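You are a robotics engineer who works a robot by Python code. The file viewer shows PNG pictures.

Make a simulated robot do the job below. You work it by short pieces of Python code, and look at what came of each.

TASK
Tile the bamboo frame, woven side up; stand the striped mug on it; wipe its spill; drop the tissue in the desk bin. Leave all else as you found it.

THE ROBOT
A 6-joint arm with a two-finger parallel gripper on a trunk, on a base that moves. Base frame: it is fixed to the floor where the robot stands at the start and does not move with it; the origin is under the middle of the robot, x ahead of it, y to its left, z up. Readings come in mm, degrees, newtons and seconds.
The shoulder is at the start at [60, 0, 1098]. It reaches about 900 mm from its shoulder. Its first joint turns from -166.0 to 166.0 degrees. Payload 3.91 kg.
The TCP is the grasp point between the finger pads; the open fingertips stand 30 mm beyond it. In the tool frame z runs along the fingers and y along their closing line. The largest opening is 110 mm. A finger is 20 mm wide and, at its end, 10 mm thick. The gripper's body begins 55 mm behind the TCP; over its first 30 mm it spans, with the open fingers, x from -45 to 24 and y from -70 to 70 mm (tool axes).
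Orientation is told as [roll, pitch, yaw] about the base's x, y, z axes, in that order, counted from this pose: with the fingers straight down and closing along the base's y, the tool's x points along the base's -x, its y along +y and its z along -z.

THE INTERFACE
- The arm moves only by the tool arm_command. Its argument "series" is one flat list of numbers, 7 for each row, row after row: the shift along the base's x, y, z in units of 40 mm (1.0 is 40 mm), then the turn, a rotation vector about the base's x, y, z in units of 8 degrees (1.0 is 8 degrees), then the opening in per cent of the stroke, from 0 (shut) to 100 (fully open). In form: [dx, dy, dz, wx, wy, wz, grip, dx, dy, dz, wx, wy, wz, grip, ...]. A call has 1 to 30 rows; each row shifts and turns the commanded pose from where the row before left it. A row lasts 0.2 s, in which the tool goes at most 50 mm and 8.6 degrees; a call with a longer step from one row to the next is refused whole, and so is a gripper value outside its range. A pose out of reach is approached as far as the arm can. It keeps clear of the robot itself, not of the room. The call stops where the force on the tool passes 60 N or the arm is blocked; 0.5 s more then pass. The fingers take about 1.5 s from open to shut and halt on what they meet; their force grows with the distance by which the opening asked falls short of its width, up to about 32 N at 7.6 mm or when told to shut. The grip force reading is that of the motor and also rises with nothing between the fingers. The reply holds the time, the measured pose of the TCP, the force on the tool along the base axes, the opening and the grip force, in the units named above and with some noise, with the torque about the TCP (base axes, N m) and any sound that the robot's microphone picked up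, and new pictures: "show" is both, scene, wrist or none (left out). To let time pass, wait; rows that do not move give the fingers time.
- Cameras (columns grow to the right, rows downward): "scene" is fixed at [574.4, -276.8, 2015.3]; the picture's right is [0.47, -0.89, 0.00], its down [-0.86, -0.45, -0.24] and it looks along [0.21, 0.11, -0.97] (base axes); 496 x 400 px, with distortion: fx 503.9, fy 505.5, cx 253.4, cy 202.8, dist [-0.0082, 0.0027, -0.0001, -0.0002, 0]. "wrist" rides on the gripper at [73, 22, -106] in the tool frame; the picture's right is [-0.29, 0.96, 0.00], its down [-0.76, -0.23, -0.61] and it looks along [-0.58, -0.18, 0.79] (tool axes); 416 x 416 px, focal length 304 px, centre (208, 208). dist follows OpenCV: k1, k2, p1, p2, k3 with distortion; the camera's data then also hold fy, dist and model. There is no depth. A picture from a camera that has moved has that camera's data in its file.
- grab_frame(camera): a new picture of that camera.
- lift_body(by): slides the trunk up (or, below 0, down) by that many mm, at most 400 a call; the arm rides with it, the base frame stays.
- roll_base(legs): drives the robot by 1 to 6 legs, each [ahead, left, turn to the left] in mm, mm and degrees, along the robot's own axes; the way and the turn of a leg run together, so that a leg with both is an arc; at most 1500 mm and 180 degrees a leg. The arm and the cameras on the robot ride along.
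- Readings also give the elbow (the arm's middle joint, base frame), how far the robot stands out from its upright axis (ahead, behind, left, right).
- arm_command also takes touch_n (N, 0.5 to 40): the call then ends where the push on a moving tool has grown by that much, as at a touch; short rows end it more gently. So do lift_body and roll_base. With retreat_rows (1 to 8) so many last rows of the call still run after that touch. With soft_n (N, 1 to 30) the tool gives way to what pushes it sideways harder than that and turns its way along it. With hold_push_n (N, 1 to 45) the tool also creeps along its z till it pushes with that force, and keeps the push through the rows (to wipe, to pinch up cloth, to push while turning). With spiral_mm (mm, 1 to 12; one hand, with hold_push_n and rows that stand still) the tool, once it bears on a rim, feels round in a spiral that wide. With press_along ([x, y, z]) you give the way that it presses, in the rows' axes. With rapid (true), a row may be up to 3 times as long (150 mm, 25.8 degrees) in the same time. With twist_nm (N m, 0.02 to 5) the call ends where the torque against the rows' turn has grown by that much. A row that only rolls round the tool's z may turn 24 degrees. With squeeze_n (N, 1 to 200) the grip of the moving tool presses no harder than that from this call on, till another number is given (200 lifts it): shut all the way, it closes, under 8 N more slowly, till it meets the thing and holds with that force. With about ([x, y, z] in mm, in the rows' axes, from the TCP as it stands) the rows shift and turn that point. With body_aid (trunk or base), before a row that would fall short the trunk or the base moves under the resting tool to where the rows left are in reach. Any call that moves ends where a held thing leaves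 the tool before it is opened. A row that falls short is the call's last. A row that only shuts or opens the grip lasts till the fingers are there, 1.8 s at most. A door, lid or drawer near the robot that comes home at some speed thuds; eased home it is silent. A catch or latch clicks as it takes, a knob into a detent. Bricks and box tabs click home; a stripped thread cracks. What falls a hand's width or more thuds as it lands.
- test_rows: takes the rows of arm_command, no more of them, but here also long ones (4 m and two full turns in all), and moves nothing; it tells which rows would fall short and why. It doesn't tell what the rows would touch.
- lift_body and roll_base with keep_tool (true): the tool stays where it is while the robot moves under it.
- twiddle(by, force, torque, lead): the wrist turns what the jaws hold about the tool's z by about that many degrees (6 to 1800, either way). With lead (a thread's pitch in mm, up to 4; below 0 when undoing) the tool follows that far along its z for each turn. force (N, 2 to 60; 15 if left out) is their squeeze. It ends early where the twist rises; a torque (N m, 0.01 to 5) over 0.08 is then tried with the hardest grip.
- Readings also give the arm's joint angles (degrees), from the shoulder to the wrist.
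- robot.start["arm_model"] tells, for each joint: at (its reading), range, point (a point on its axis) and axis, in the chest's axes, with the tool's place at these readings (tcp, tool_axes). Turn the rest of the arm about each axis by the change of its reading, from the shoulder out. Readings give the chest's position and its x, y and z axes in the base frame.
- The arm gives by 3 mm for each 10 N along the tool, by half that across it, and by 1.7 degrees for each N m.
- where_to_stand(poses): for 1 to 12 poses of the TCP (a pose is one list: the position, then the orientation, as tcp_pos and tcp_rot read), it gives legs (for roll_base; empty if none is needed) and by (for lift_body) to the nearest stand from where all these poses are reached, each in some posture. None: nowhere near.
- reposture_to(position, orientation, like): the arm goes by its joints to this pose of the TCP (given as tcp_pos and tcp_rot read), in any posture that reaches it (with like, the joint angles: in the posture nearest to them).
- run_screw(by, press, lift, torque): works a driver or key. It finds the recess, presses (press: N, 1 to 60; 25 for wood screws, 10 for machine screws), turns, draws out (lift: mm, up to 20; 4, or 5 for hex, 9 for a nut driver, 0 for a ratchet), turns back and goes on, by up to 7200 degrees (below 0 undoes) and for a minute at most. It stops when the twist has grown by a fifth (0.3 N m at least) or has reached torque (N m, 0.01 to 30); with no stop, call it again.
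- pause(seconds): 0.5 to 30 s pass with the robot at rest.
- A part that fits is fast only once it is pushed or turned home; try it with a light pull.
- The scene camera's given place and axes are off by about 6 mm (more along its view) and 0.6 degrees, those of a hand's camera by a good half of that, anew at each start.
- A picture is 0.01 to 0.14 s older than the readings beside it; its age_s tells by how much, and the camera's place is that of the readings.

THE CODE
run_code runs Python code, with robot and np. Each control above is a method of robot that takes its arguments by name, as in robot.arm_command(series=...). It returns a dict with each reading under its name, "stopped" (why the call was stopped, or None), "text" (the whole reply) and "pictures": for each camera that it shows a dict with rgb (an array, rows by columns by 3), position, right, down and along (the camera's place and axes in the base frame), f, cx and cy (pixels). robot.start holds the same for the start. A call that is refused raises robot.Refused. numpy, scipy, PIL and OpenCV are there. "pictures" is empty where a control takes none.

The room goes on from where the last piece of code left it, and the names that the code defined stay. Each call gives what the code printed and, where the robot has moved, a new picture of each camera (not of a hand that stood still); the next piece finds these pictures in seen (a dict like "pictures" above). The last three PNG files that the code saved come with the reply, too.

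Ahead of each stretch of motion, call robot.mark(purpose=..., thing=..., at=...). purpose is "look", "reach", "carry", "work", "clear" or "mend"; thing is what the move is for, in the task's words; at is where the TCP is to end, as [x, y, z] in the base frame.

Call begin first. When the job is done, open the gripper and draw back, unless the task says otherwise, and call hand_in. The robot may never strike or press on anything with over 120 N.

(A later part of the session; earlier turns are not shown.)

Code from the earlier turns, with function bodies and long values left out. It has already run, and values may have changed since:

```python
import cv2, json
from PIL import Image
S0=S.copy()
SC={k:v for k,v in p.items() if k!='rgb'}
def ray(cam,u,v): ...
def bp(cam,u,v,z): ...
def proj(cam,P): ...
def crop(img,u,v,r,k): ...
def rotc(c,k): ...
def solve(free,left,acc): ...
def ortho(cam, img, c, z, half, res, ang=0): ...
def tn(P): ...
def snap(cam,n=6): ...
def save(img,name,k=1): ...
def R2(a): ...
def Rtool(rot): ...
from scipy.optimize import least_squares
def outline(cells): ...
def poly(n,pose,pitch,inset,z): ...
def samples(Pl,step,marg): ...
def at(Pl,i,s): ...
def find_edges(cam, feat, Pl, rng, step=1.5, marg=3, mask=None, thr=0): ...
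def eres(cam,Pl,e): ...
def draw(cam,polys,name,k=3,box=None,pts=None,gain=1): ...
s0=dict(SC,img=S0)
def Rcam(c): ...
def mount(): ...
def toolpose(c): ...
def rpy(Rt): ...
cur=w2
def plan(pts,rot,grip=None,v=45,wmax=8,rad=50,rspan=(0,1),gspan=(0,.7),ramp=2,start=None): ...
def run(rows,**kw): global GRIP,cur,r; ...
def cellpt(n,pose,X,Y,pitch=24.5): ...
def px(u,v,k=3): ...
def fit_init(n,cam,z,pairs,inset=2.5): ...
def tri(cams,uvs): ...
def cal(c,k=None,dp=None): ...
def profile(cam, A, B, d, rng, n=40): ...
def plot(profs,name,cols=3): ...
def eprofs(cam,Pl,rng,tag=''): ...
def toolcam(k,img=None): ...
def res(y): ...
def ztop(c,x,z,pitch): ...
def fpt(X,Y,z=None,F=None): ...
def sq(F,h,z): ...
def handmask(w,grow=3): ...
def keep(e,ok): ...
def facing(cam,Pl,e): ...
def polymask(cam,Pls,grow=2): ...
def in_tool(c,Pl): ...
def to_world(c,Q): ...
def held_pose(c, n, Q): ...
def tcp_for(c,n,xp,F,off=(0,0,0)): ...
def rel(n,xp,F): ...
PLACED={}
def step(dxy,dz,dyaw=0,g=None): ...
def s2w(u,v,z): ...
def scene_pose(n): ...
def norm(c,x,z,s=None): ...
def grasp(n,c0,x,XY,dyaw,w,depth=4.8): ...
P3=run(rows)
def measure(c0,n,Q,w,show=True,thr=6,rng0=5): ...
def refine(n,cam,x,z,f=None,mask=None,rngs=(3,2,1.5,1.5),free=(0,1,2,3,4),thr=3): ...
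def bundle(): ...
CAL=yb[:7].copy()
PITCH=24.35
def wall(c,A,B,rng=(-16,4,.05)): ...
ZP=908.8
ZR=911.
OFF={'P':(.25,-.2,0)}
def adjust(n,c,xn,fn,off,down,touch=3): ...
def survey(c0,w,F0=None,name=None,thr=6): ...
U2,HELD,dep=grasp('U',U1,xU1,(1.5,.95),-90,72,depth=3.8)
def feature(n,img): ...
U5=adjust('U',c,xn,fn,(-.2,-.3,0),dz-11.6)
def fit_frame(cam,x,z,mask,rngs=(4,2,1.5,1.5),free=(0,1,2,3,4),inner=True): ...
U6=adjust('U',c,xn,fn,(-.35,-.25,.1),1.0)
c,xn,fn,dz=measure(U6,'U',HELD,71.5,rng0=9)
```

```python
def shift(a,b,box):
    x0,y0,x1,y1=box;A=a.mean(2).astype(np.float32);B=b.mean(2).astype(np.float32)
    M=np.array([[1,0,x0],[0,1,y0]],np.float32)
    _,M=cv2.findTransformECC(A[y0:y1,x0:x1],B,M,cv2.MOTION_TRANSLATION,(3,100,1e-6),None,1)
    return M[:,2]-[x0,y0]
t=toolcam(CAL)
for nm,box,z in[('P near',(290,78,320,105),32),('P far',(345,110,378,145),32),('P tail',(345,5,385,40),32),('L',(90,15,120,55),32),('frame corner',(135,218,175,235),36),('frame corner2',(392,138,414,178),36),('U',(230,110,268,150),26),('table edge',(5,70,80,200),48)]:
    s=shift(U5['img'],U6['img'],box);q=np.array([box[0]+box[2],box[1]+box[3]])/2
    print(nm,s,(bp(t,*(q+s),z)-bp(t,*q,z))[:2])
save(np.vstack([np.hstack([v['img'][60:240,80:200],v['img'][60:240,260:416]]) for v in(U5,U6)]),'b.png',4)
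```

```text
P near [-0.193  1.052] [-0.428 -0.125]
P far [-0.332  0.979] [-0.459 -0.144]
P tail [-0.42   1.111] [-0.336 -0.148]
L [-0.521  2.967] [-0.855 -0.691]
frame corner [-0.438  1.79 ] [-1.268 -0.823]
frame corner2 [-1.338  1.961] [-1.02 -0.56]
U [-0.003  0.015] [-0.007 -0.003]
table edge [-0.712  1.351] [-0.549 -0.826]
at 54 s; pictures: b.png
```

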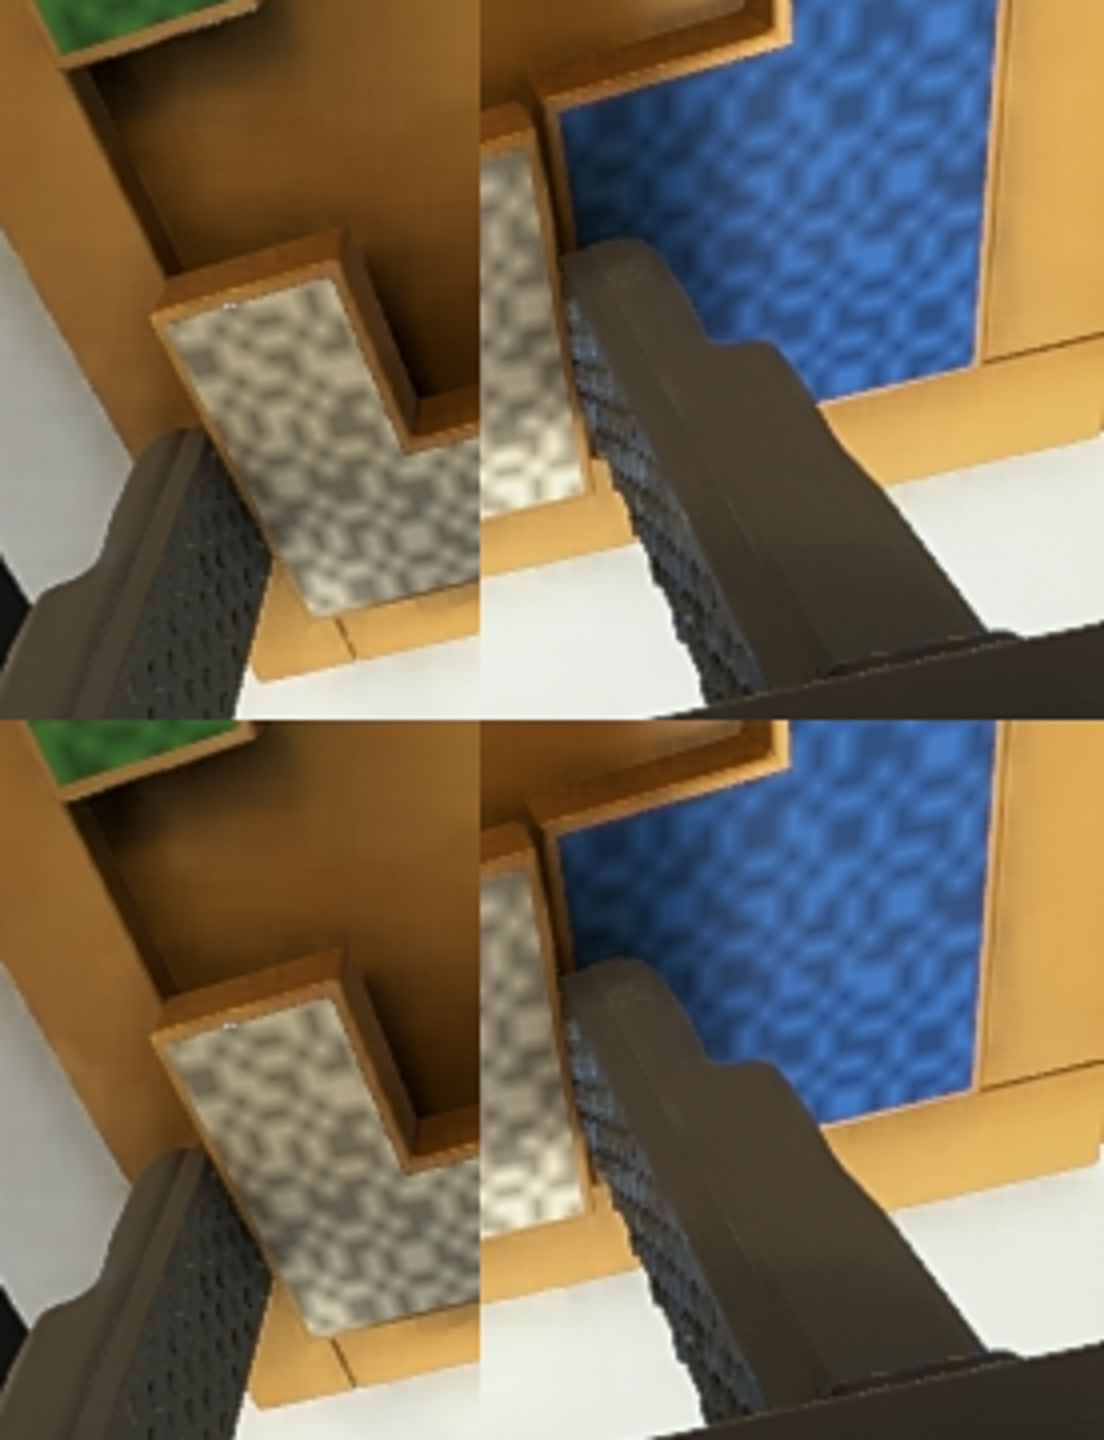

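```python
P,_=toolpose(cur)
robot.mark(purpose='clear',thing='white U tile',at=[P[0],P[1],965])
U7=run([step((0,0),0,0,69.5)])
PLACED['U']=np.array([-.8,-.2,.2]);FR=np.array([642.,-60.8,23.8])
fn=survey(U7,76.5,name='a.png')
```

```text
rows 1 stop None | cam-tcp [ 633.89 -107.41  946.36] [ -0.04   0.24 -65.89] | read [633.4, -106.9, 946.8] [-0.2, 0.2, -65.8] F [0.8, 1.3, 1.9] M [0.02, -0.04, 0.02] w 76.6 0.2 J [-54.0, 33.8, 0.0, 103.0, 0.3, 43.0, 140.2] {'mean force': [0.01, 0.2, 1.41], "joints allow a turn about the tool's z of": [30.0, -310.0]}
frame [642.277 -60.995  23.884  77.086  61.344] 0.12 911.53 tips over rim 4.83
  placed L [-0.263 -1.014 -0.059] 0.1 [ 9 11  0  0  0 15] top over rim 4.0
  placed P [-0.923  0.901 -0.091] 0.2 [ 3 39  0 12 12  7] top over rim 2.4
  placed U [-0.765  0.46  -0.492] 0.25 [41 25  9 12 15 12  9 24] top over rim 3.6
at 55 s; pictures: scene, wrist, a.png
```

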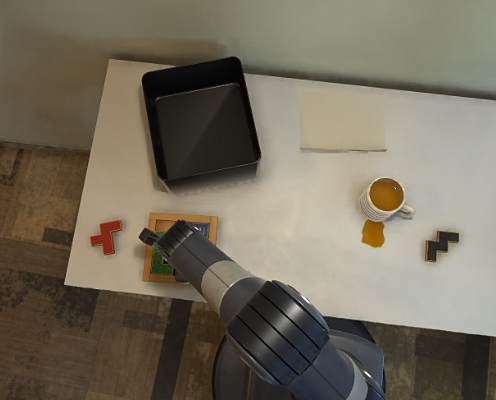

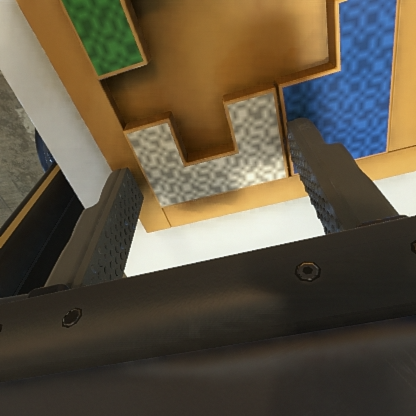

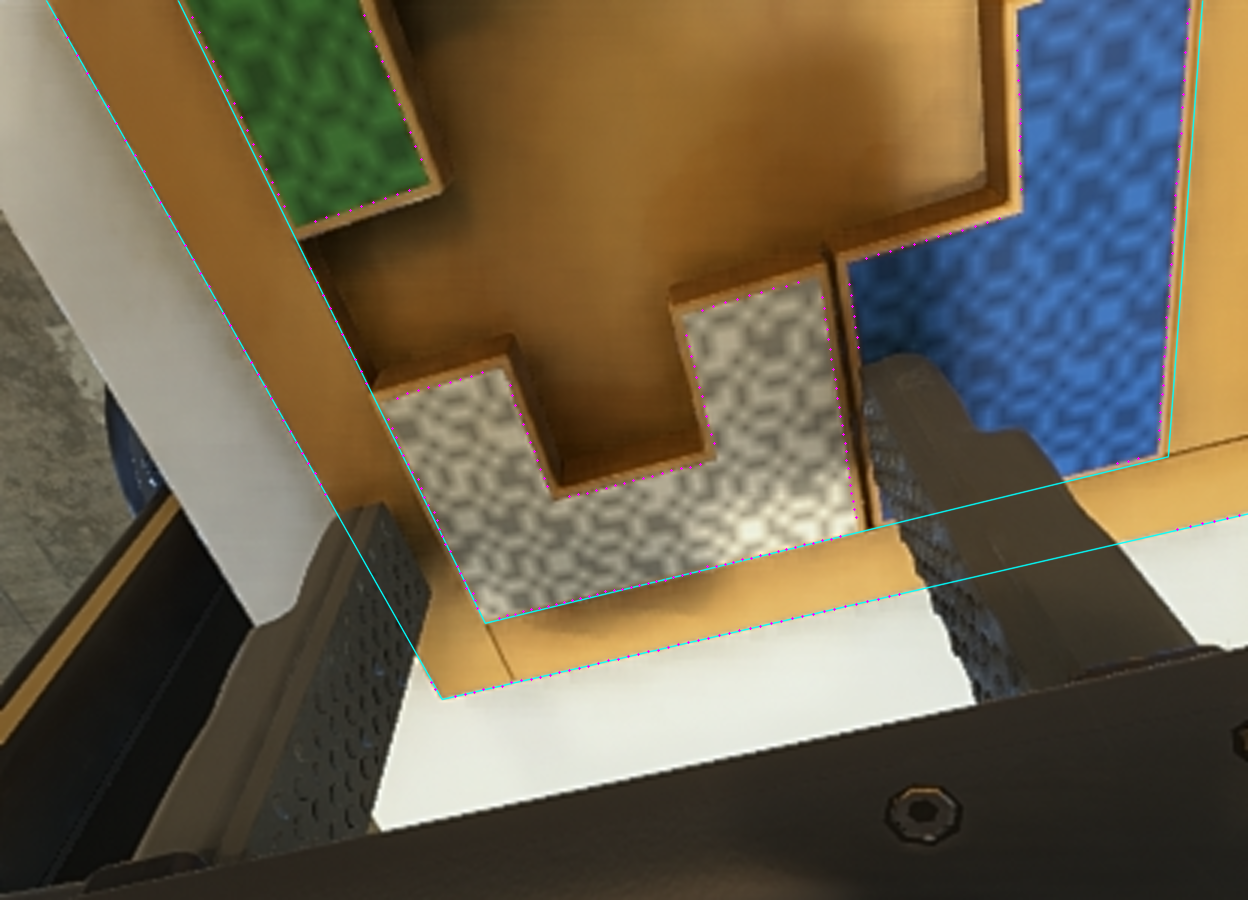

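```python
PLACED['U']=np.array([-.77,.46,-.5]);PLACED['P']=np.array([-.55,.35,0]);PLACED['L']=np.array([-.25,-1,0])
P,_=toolpose(cur);zr=911.5
robot.mark(purpose='work',thing='tiles in the frame',at=fpt(-10,28,zr+29,fn).tolist())
a=fpt(10,3,zr+42,fn);b=fpt(10,2,zr+29,fn)
rows=plan([P+[0,0,8],a,b],None,grip=22,v=12,rad=5,gspan=(.08,.65))
rows=np.vstack([rows]+[step((fpt(10,-4.5,F=fn)-b[:2])/3,0,0,22)]*3)
N1=run(rows)
PLACED['U'][1]=-.7;PLACED['P'][1]=-.7
fn=survey(N1,24,name='a.png');print(R2(-np.radians(fn[2]))@(toolpose(cur)[0][:2]-fn[:2]))
```

```text
rows 12 stop None | cam-tcp [656.1  -59.21 944.87] [  0.63   0.52 -65.76] | read [655.0, -59.2, 946.0] [0.5, 0.3, -65.8] F [-0.2, 3.9, 14.5] M [0.13, -0.29, 0.07] w 23.9 1.3 J [-53.1, 39.3, 0.0, 93.0, -0.1, 47.1, 139.5] {"joints allow a turn about the tool's z of": [30.0, -310.0]}
frame [642.    -60.791  23.8    77.08   61.35 ] 0.0 911.02 tips over rim 3.85
  placed L [-0.607 -0.998  0.099] 0.19 [0 4 0 0 0 1] top over rim 3.7
  placed P [-0.753 -0.701  0.516] 0.38 [0 0 0 0 0 2] top over rim 3.9
  placed U [-0.295 -1.532  1.607] 0.72 [1 4 0 0 0 0 8] top over rim 4.6
[13.537 -4.242]
at 58 s; pictures: scene, wrist, a.png
```

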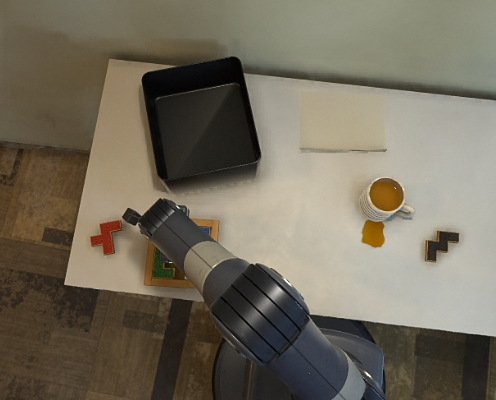

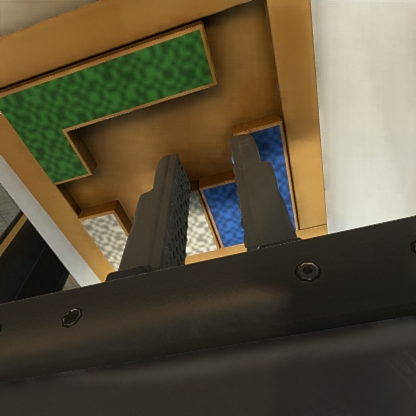

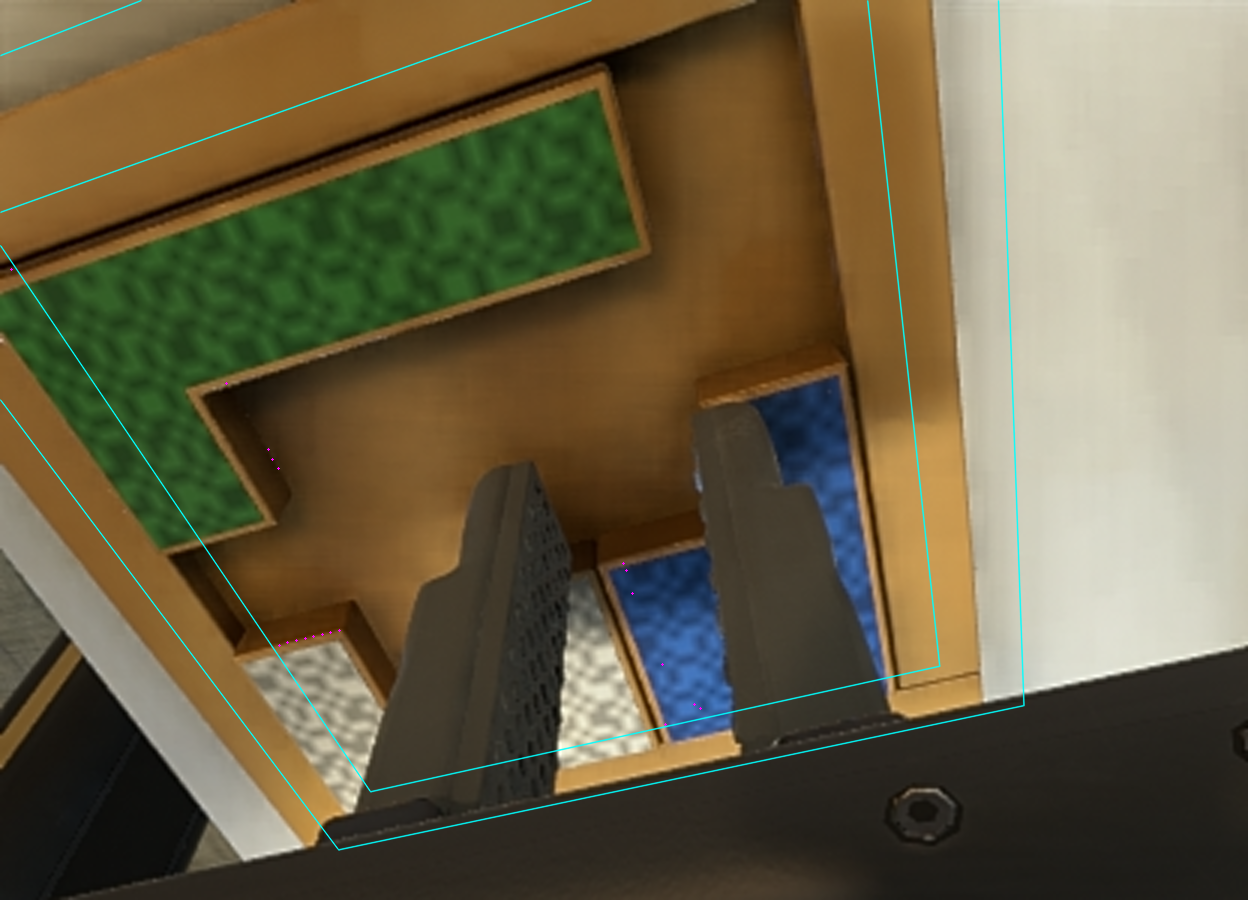

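```python
P,_=toolpose(cur)
robot.mark(purpose='mend',thing='tiles in the frame',at=[P[0],P[1],950])
N2=run([step((0,0),5),step((0,0),4.5)])
c=cal(N2);FR=np.r_[fpt(-7,-7),23.8]
for it in range(2):
    fn=survey(N2,24,name='a.png');FR=fn[:3]
print(R2(-np.radians(fn[2]))@(toolpose(cur)[0][:2]-fn[:2]))
```

```text
rows 2 stop None | cam-tcp [654.46 -61.92 950.28] [ -0.16   0.11 -65.84] | read [653.0, -61.3, 951.0] [-0.4, 0.1, -65.8] F [0.2, -0.2, -0.3] M [0.03, 0.0, -0.02] w 23.9 0.0 J [-53.0, 38.7, 0.0, 92.9, 0.4, 48.4, 139.1] {"joints allow a turn about the tool's z of": [30.0, -310.0]}
frame [635.293 -71.084  23.801  77.203  61.227] 0.21 911.44 tips over rim 8.84
  placed L [-0.216 -0.752 -0.031] 0.1 [ 9 12 44  9 58 25] top over rim 3.9
  placed P [-1.098  0.403  0.136] 0.09 [ 4 12  4  0  8 25] top over rim 3.6
  placed U [-0.515  0.488 -0.669] 0.3 [10 24  0  0  0  3  9 19] top over rim 4.3
frame [635.293 -71.085  23.8    77.203  61.227] 0.22 911.44 tips over rim 8.84
  placed L [-0.216 -0.752 -0.03 ] 0.1 [ 9 12 44  9 58 25] top over rim 3.9
  placed P [-1.098  0.402  0.128] 0.09 [ 4 12  4  0  8 25] top over rim 3.5
  placed U [-0.514  0.494 -0.66 ] 0.3 [10 24  0  0  0  3  9 19] top over rim 4.3
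[21.232  0.649]
at 59 s; pictures: scene, wrist, a.png
```

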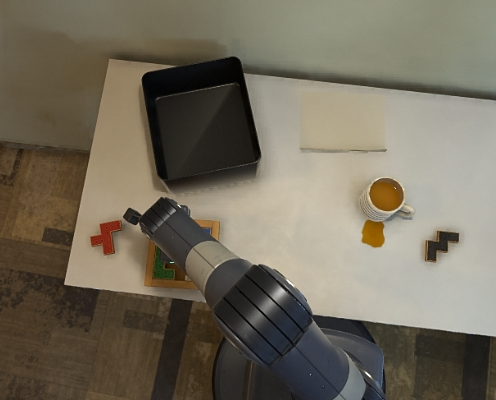

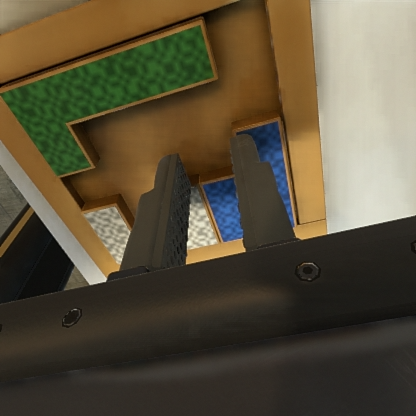

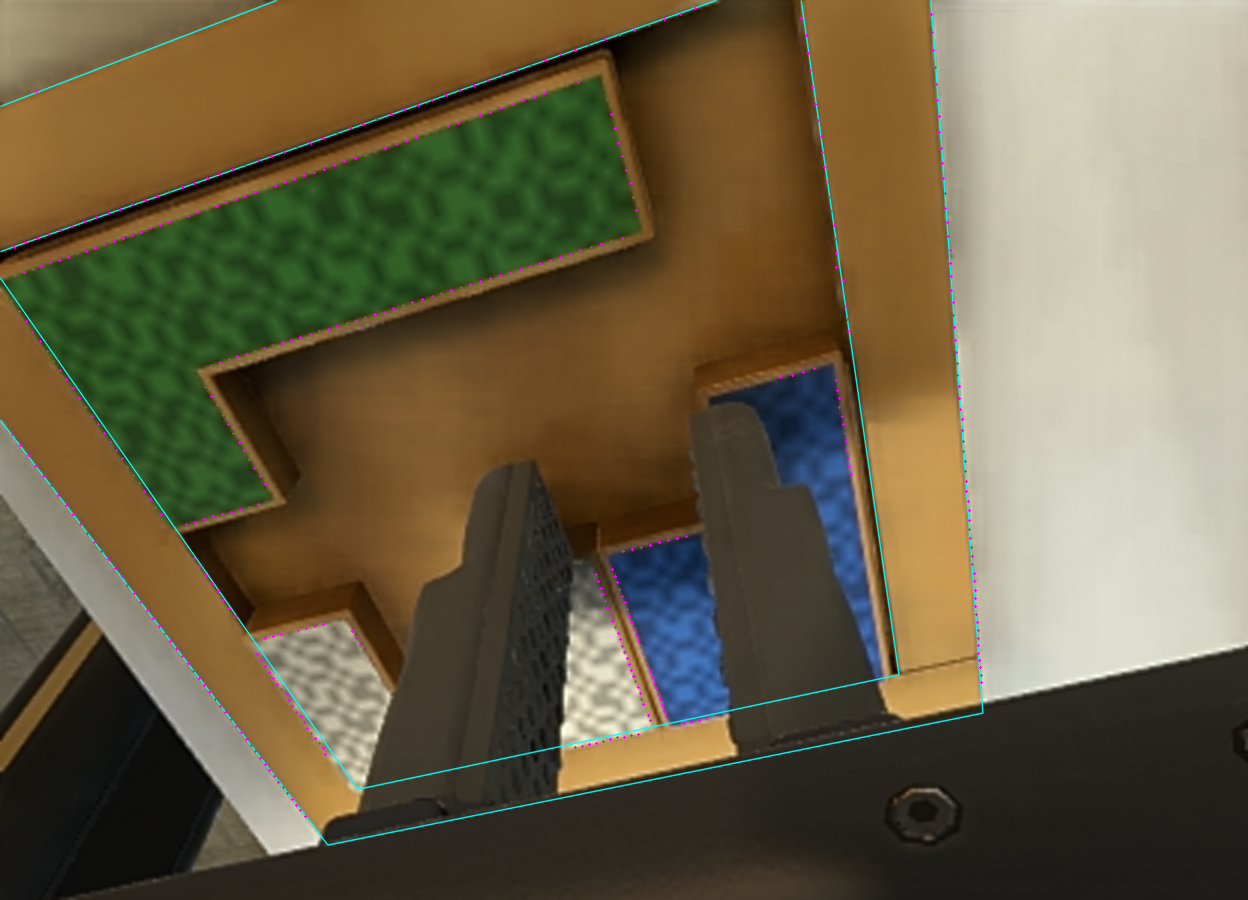

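```python
P,_=toolpose(cur);zr=911.4
robot.mark(purpose='work',thing='blue and white tiles',at=fpt(16,-4.3,zr+29,fn).tolist())
a=fpt(8.5,3,zr+38,fn);b=fpt(8.5,3,zr+29,fn)
rows=plan([a,b,fpt(16,-4.3,zr+29,fn)],None,v=4,rad=3,ramp=1.5)
N3=run(rows,touch_n=5)
PLACED['P'][0]=.6
fn=survey(N3,24,name='a.png');FR=fn[:3];print(R2(-np.radians(fn[2]))@(toolpose(cur)[0][:2]-fn[:2]))
```

```text
rows 9 stop None | cam-tcp [651.91 -68.68 938.22] [ -0.31   0.2  -65.86] | read [650.8, -69.2, 939.4] [-0.4, 0.1, -65.8] F [-0.8, 0.5, -0.1] M [-0.02, 0.01, -0.01] w 24.0 0.6 J [-53.1, 39.1, 0.0, 94.8, 0.5, 46.1, 139.1] {"joints allow a turn about the tool's z of": [30.0, -310.0]}
frame [637.136 -71.023  23.926  77.171  61.259] 0.16 910.02 tips over rim -1.8
  placed L [-0.125 -1.677 -0.054] 0.13 [ 9 12 44  9 57 23] top over rim 4.0
  placed P [ 0.039 -1.439 -0.581] 0.1 [ 0 41  9  0  3 25] top over rim 3.8
  placed U [-0.258 -1.128 -1.042] 0.27 [ 0 25  3  0  0  0  9 16] top over rim 4.5
[14.459 -3.85 ]
at 61 s; pictures: scene, wrist, a.png
```

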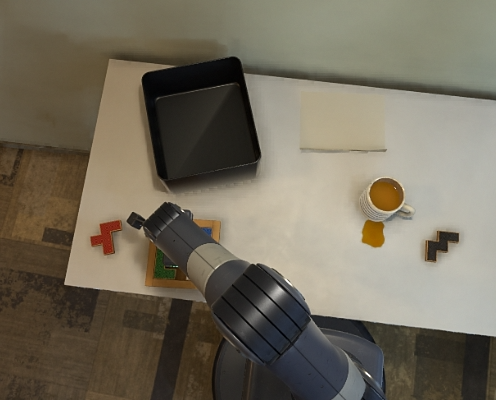

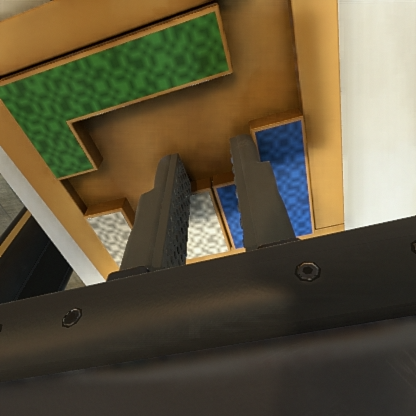

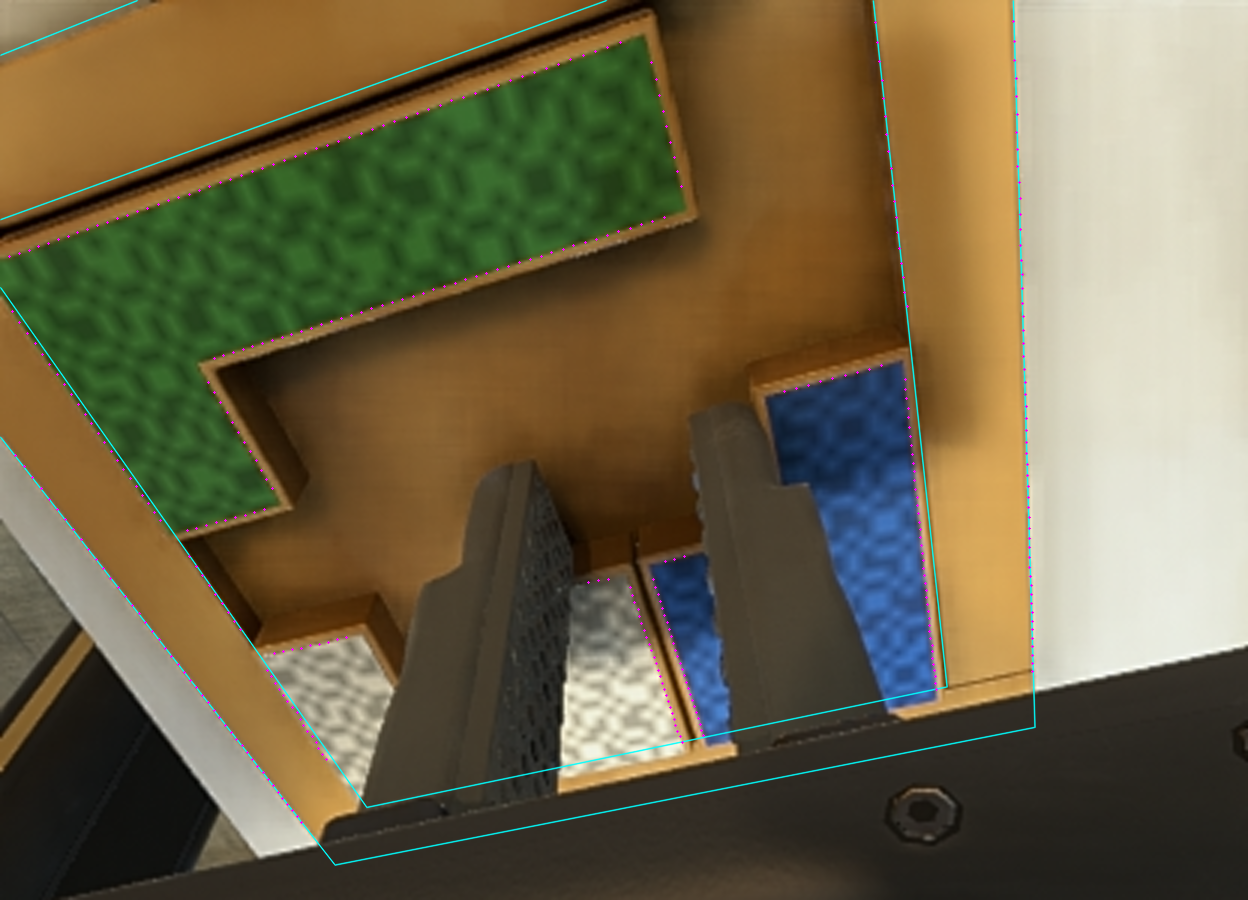

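```python
fn[:2]=fpt(0,-.88,F=fn);FR=fn[:3].copy();P,_=toolpose(cur)
PLACED['P']=np.array([.04,-.56,-.58]);PLACED['U']=np.array([-.26,-.25,-1.]);PLACED['L']=np.array([-.15,.8,0])
robot.mark(purpose='work',thing='green L tile',at=fpt(-8,28.7,P[2],fn).tolist())
rows=np.vstack([plan([fpt(-8,22.7,P[2],fn)],None,v=14,ramp=1.5)]+[step((fpt(0,6,F=fn)-fn[:2])/3,0)]*3)
N4=run(rows)
fn=survey(N4,24,name='a.png');print(R2(-np.radians(fn[2]))@(toolpose(cur)[0][:2]-fn[:2]))
```

```text
rows 7 stop None | cam-tcp [618.12 -49.29 940.08] [ -0.15   0.18 -65.84] | read [617.1, -50.7, 939.2] [-0.4, 0.0, -65.8] F [-0.3, 0.0, 0.3] M [0.0, -0.01, 0.04] w 23.9 0.0 J [-58.0, 40.2, 0.0, 92.5, 0.4, 47.4, 144.1] {"joints allow a turn about the tool's z of": [20.0, -310.0]}
frame [636.485 -71.077  23.93   77.234  61.196] 0.14 911.0 tips over rim -0.93
  placed L [-0.237  0.417 -0.025] 0.14 [ 0  2 23  9 58 25] top over rim 4.1
  placed P [ 0.122 -0.787 -0.395] 0.07 [ 0 23  9 12  2] top over rim 3.8
  placed U [-0.351 -0.766 -0.744] 0.09 [0 0 2 7] top over rim 3.9
[-7.951 27.366]
at 62 s; pictures: scene, wrist, a.png
```

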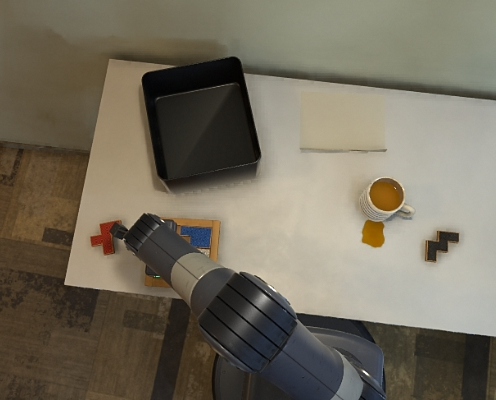

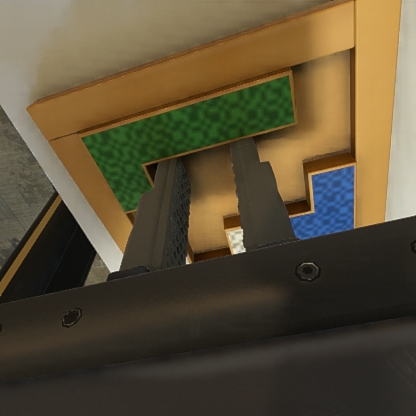

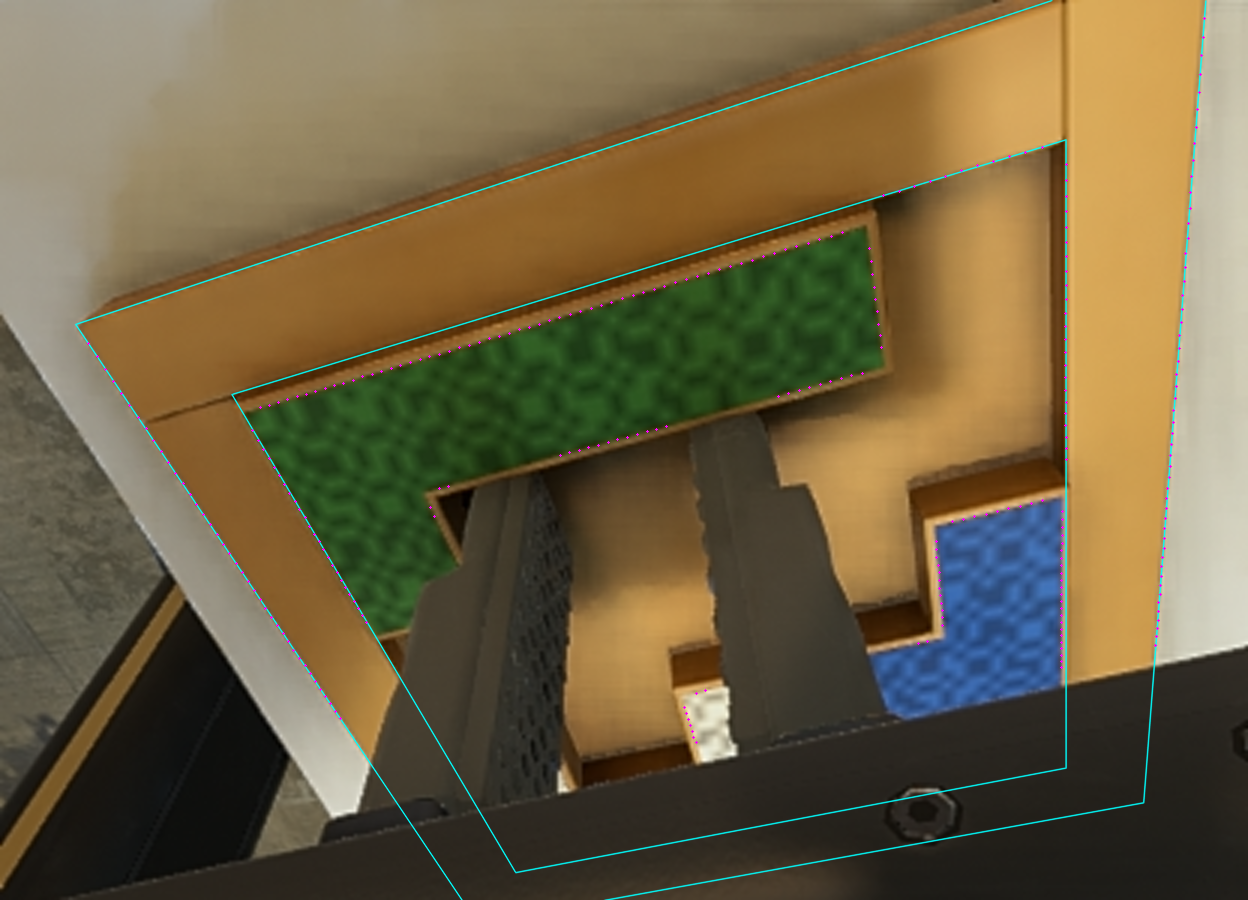

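```python
FR=fn[:3].copy();PLACED['L']=np.array([-.22,.42,0]);PLACED['P']=np.array([.1,-.7,-.5]);PLACED['U']=np.array([-.3,-.45,-.9])
def circ(cx,cy,z,rad,n=48): a=np.linspace(0,2*np.pi,n,endpoint=False);return np.c_[cx+rad*np.cos(a),cy+rad*np.sin(a),np.full(n,z)]
ims=[]
for h in(80,90,100):
    m=bp(SC,385.6,193.2,898.6+h);rad=np.linalg.norm(bp(SC,385.6+18.2,193.2,898.6+h)-m)
    ims.append(draw(s0,[circ(*m,rad),circ(m[0],m[1],898.6,rad)],None,7,(350,168,422,252)));print(h,m,rad)
Image.fromarray(np.hstack(ims)).save('a.png')
xW=scene_pose('W');xW[:2]+=[2,0];gW=cellpt('W',xW,4,3.5,PITCH);print(gW)
for u,v,z in[(385.6,193.2,990),(414,211,960),(404,205,980)]:
    print(R2(-np.radians(21))@(s2w(u,v,z)[:2]+[2,0]-gW))
```

```text
80 [ 946.611 -398.987  978.6  ] 38.79558812637329
90 [ 943.021 -397.809  988.6  ] 38.421366190168364
100 [ 939.43 -396.63  998.6 ] 38.04714425396339
[ 911.233 -563.58 ]
[ 82.322 139.715]
[58.844 69.669]
[64.102 97.217]
at 62 s; pictures: a.png
```

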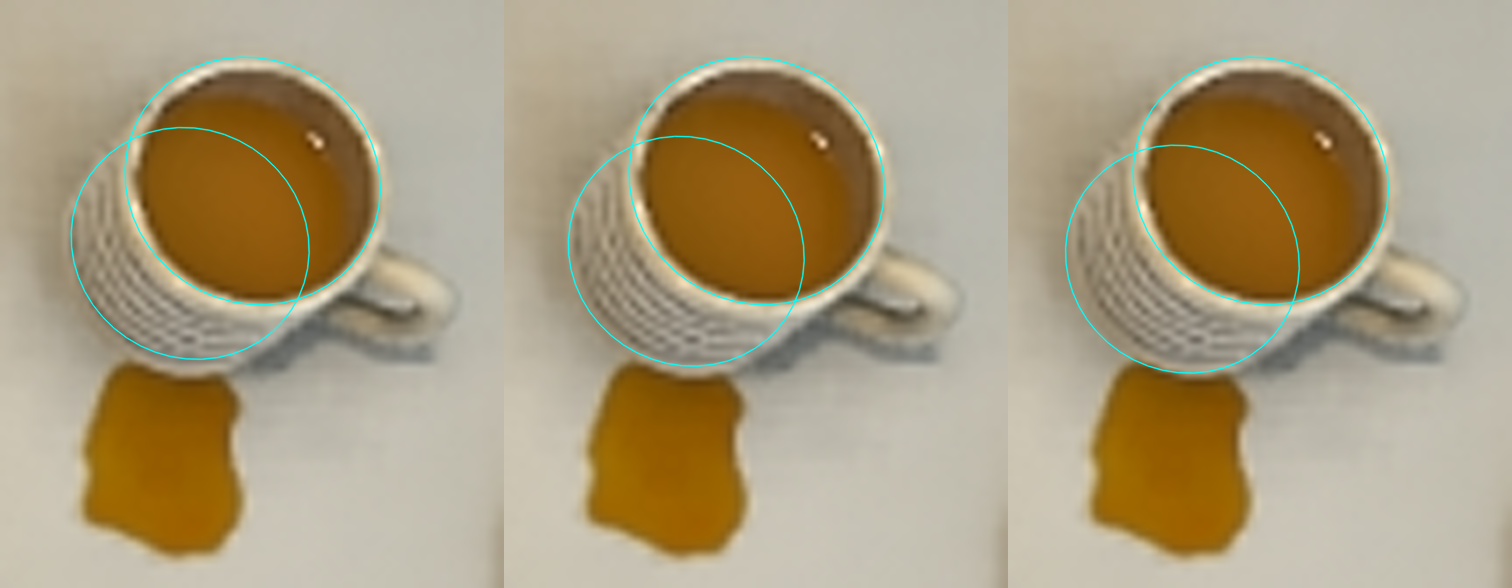

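```python
P,_=toolpose(cur)
robot.mark(purpose='reach',thing='black W tile',at=[*gW,935])
rows=plan([fpt(-8,22,P[2]+7),fpt(-5,10,1040),[800,-330,1050],[gW[0]-20,gW[1]-5,1040],[*gW,958]],xW[2]-90,grip=60,rad=60,rspan=(.15,.85),gspan=(.15,.5))
# first row: ease off the L before rising
first=np.array(step(fpt(0,-3)-FR[:2],3));rows[0,:3]-=first[:3]
rows=np.vstack([first,rows]);print(rows[:4])
print(robot.test_rows(series=rows.ravel().tolist())['text'])
W1=run(rows)
xW1,e,sd=refine('W',cal(W1),xW,ZP,rngs=(8,5,3,2,1.5),mask=handmask(66),thr=10);print(xW1,sd)
draw(cal(W1),[poly('W',xW1,xW1[3],xW1[4],ZP)],'a.png',3,(0,0,416,300),pts=e['q']);
```

```text
[[ 0.03  -0.069  0.075  0.     0.     0.    22.   ]
 [ 0.016 -0.027  0.164  0.    -0.     0.    22.   ]
 [ 0.076 -0.115  0.784  0.    -0.     0.    22.   ]
 [ 0.183 -0.263  0.995  0.    -0.     0.    22.   ]]
every row is in reach
rows 20 stop None | cam-tcp [ 911.7  -563.5   956.72] [ 0.37  0.07 20.44] | read [910.4, -564.2, 957.2] [0.3, -0.1, 20.3] F [0.0, -0.4, 1.2] M [0.0, 0.02, -0.02] w 66.0 0.0 J [33.2, 32.6, 0.0, 102.2, 0.3, 45.4, -33.2] {"joints allow a turn about the tool's z of": [200.0, -140.0]}
[ 917.615 -568.579  110.997   24.316    2.102] 0.08914881976482099
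at 67 s; pictures: scene, wrist, a.png
```

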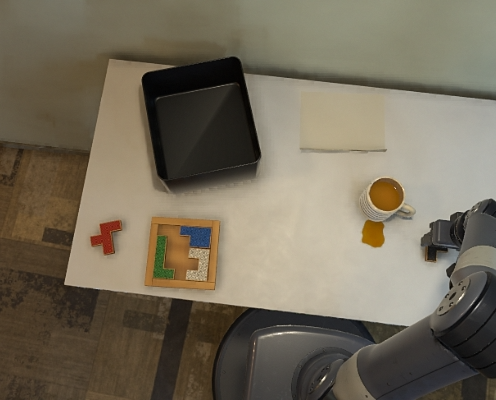

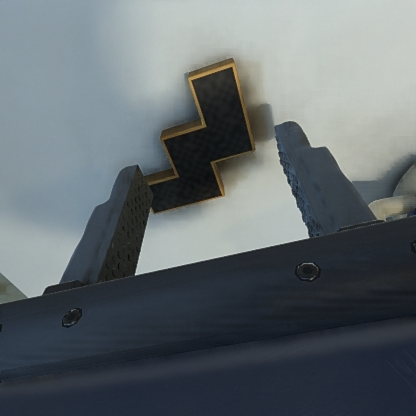

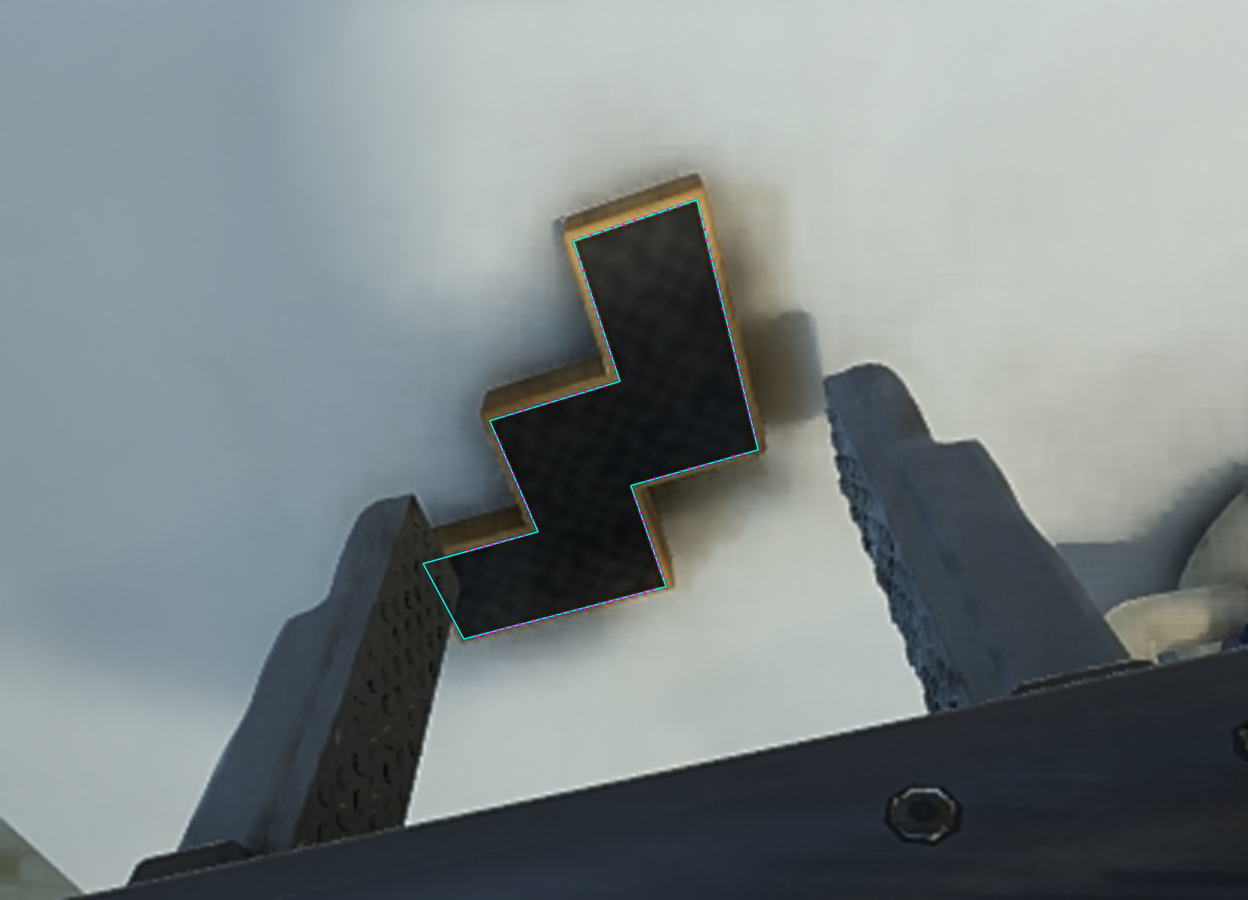

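```python
W2,HELD,dep=grasp('W',W1,xW1,(4,3.53),-90,47.6,depth=4.2)
def inF(P): return R2(-np.radians(FR[2]))@(np.array(P)[:2]-FR[:2])
print('bin foot, wrist',[inF(bp(cal(P3),*px(*q),898.6)) for q in[(1203,5),(1245,205)]])
print('bin foot, scene',[inF(s2w(u,v,898.6)) for u,v in[(172,193),(255,176.5)]])
for z in(1010,1030,1050): print(z,[inF(s2w(u,v,z)) for u,v in[(165,180),(257,162)]])
save(np.clip((S0[45:205,130:275]/255)**.55*255,0,255),'b.png',7)
```

```text
top 908.5867575239088 grasp [ 909.882 -563.764]
rows 6 stop None | cam-tcp [ 911.08 -565.22  934.53] [-0.09 -0.11 20.85] | read [909.5, -566.2, 935.9] [-0.3, -0.2, 20.9] F [-0.4, -1.1, 0.7] M [0.0, 0.04, 0.0] w 46.5 15.2 J [33.1, 35.3, 0.0, 103.4, -0.1, 41.0, -33.3] {'mean force': [0.22, 0.11, 0.55], "joints allow a turn about the tool's z of": [200.0, -140.0]}
[ 917.445 -570.611  110.943   24.35     2.088] 0.12456490897589542 top above tips 5.082485883971799
bin foot, wrist [array([146.911, -17.713]), array([158.799, -61.418])]
bin foot, scene [array([132.544,  39.951]), array([ 184.339, -147.256])]
1010 [array([131.223,  36.844]), array([ 182.886, -151.209])]
1030 [array([125.657,  32.814]), array([ 176.292, -151.497])]
1050 [array([120.09 ,  28.784]), array([ 169.697, -151.785])]
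at 69 s; pictures: scene, wrist, g.png, b.png
```

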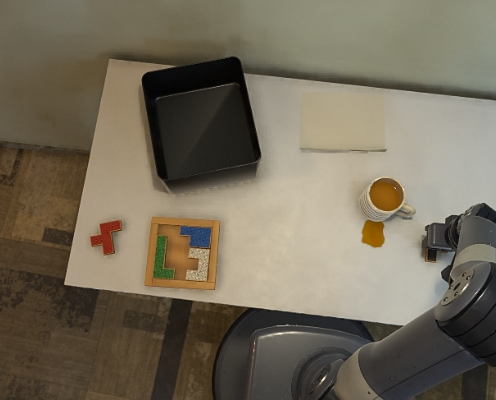

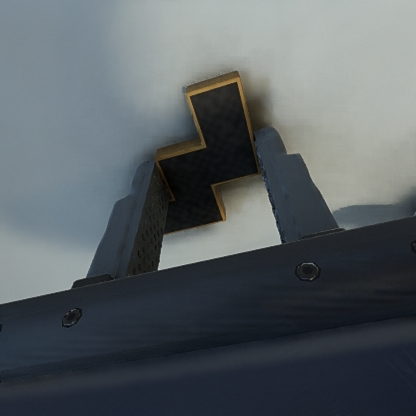

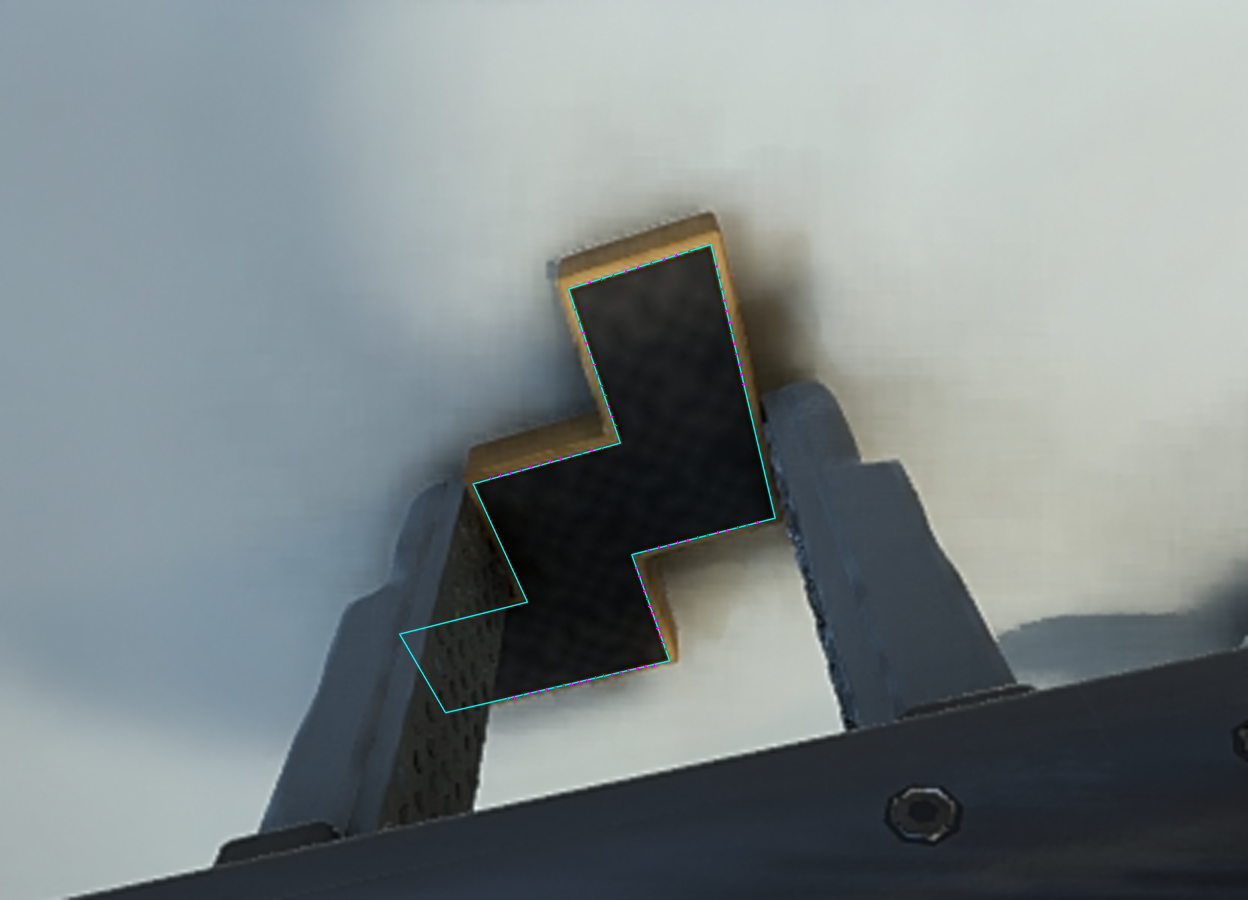

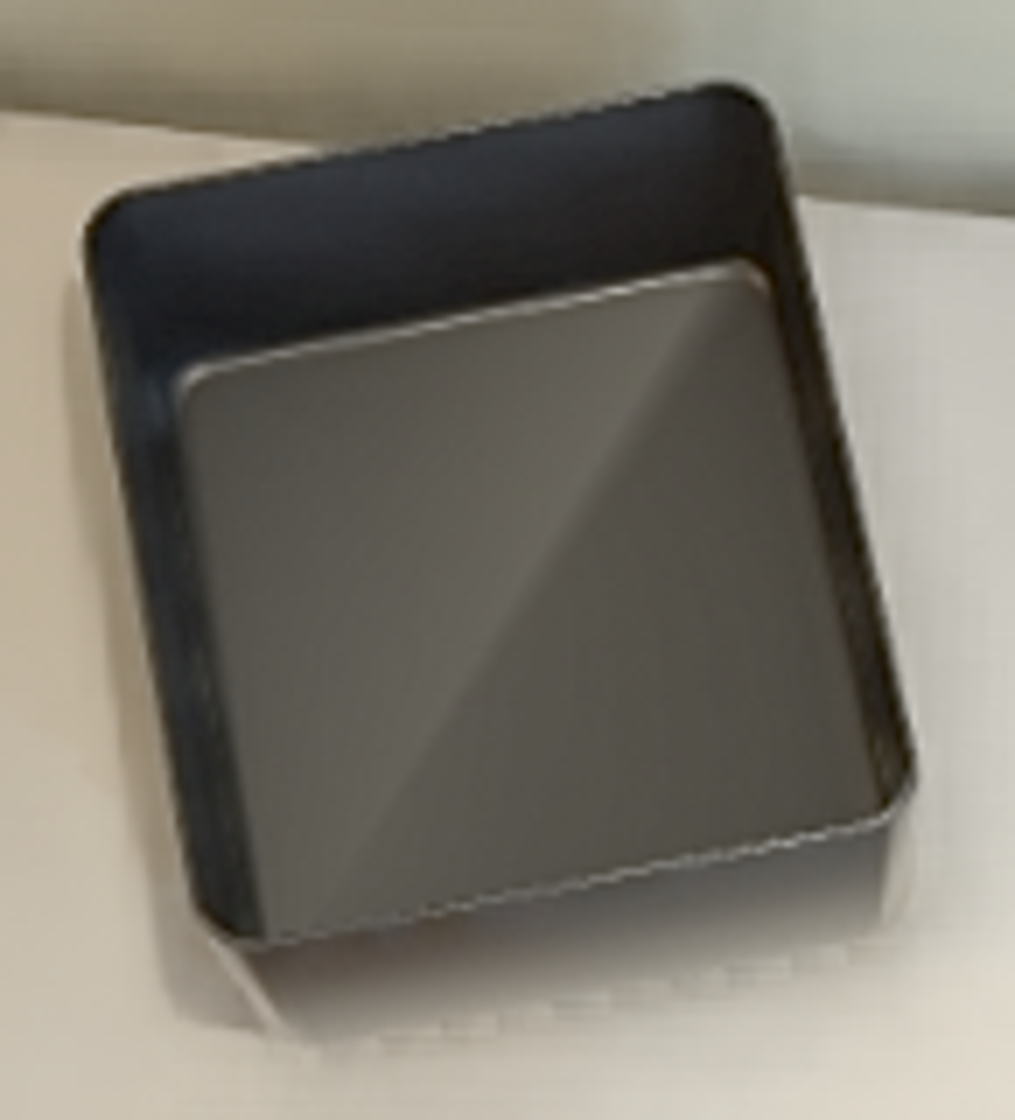

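```python
robot.mark(purpose='carry',thing='black W tile',at=fpt(36.5,24,942).tolist())
c=cal(W2);xp,zp=held_pose(c,'W',HELD);P=c['P']
OFF['W']=(-.2,-.4,0)
t,yw=tcp_for(c,'W',xp,FR,OFF['W']);zt=P[2]-(zp-ZR-19);print(t,yw,zt)
rows=plan([[P[0]-15,P[1]-5,1055],[790,-330,1055],fpt(22,15,1030),[*t,zt+25],[*t,zt]],yw,rad=60,rspan=(.15,.8),ramp=2.5)
print(robot.test_rows(series=rows.ravel().tolist())['text'])
W3=run(rows)
c,xn,fn,dz=measure(W3,'W',HELD,47,rng0=9)
```

```text
[660.324 -35.228] -66.1591653107987 954.9175141160282
every row is in reach
rows 20 stop None | cam-tcp [657.93 -32.93 955.49] [ -0.02   0.22 -65.83] | read [657.0, -34.1, 955.5] [-0.2, 0.1, -65.8] F [-0.3, 0.5, -0.4] M [-0.02, 0.01, 0.02] w 46.5 16.2 J [-53.6, 41.1, 0.0, 87.0, 0.3, 51.8, 139.8] {"joints allow a turn about the tool's z of": [30.0, -310.0]}
tile [652.967 -39.917  24.168  24.35    2.051] 0.1 slip [ 0.059 -0.057 -0.095] ztop 929.9 
frame [636.645 -70.787  23.872  77.133  61.297] 0.25 zrim 911.3 
REL [-1.801  2.143  0.296] top over rim 18.59
  placed L [-0.36   0.89   0.089] 0.11 [ 9 12 44  0 58 25]
  placed P [-0.03  -0.106 -0.556] 0.1 [ 0  6  0 10  1 14]
  placed U [-0.824 -1.723  7.324] 0.42 [0 4 0 2 1]
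at 74 s; pictures: scene, wrist, a.png
```

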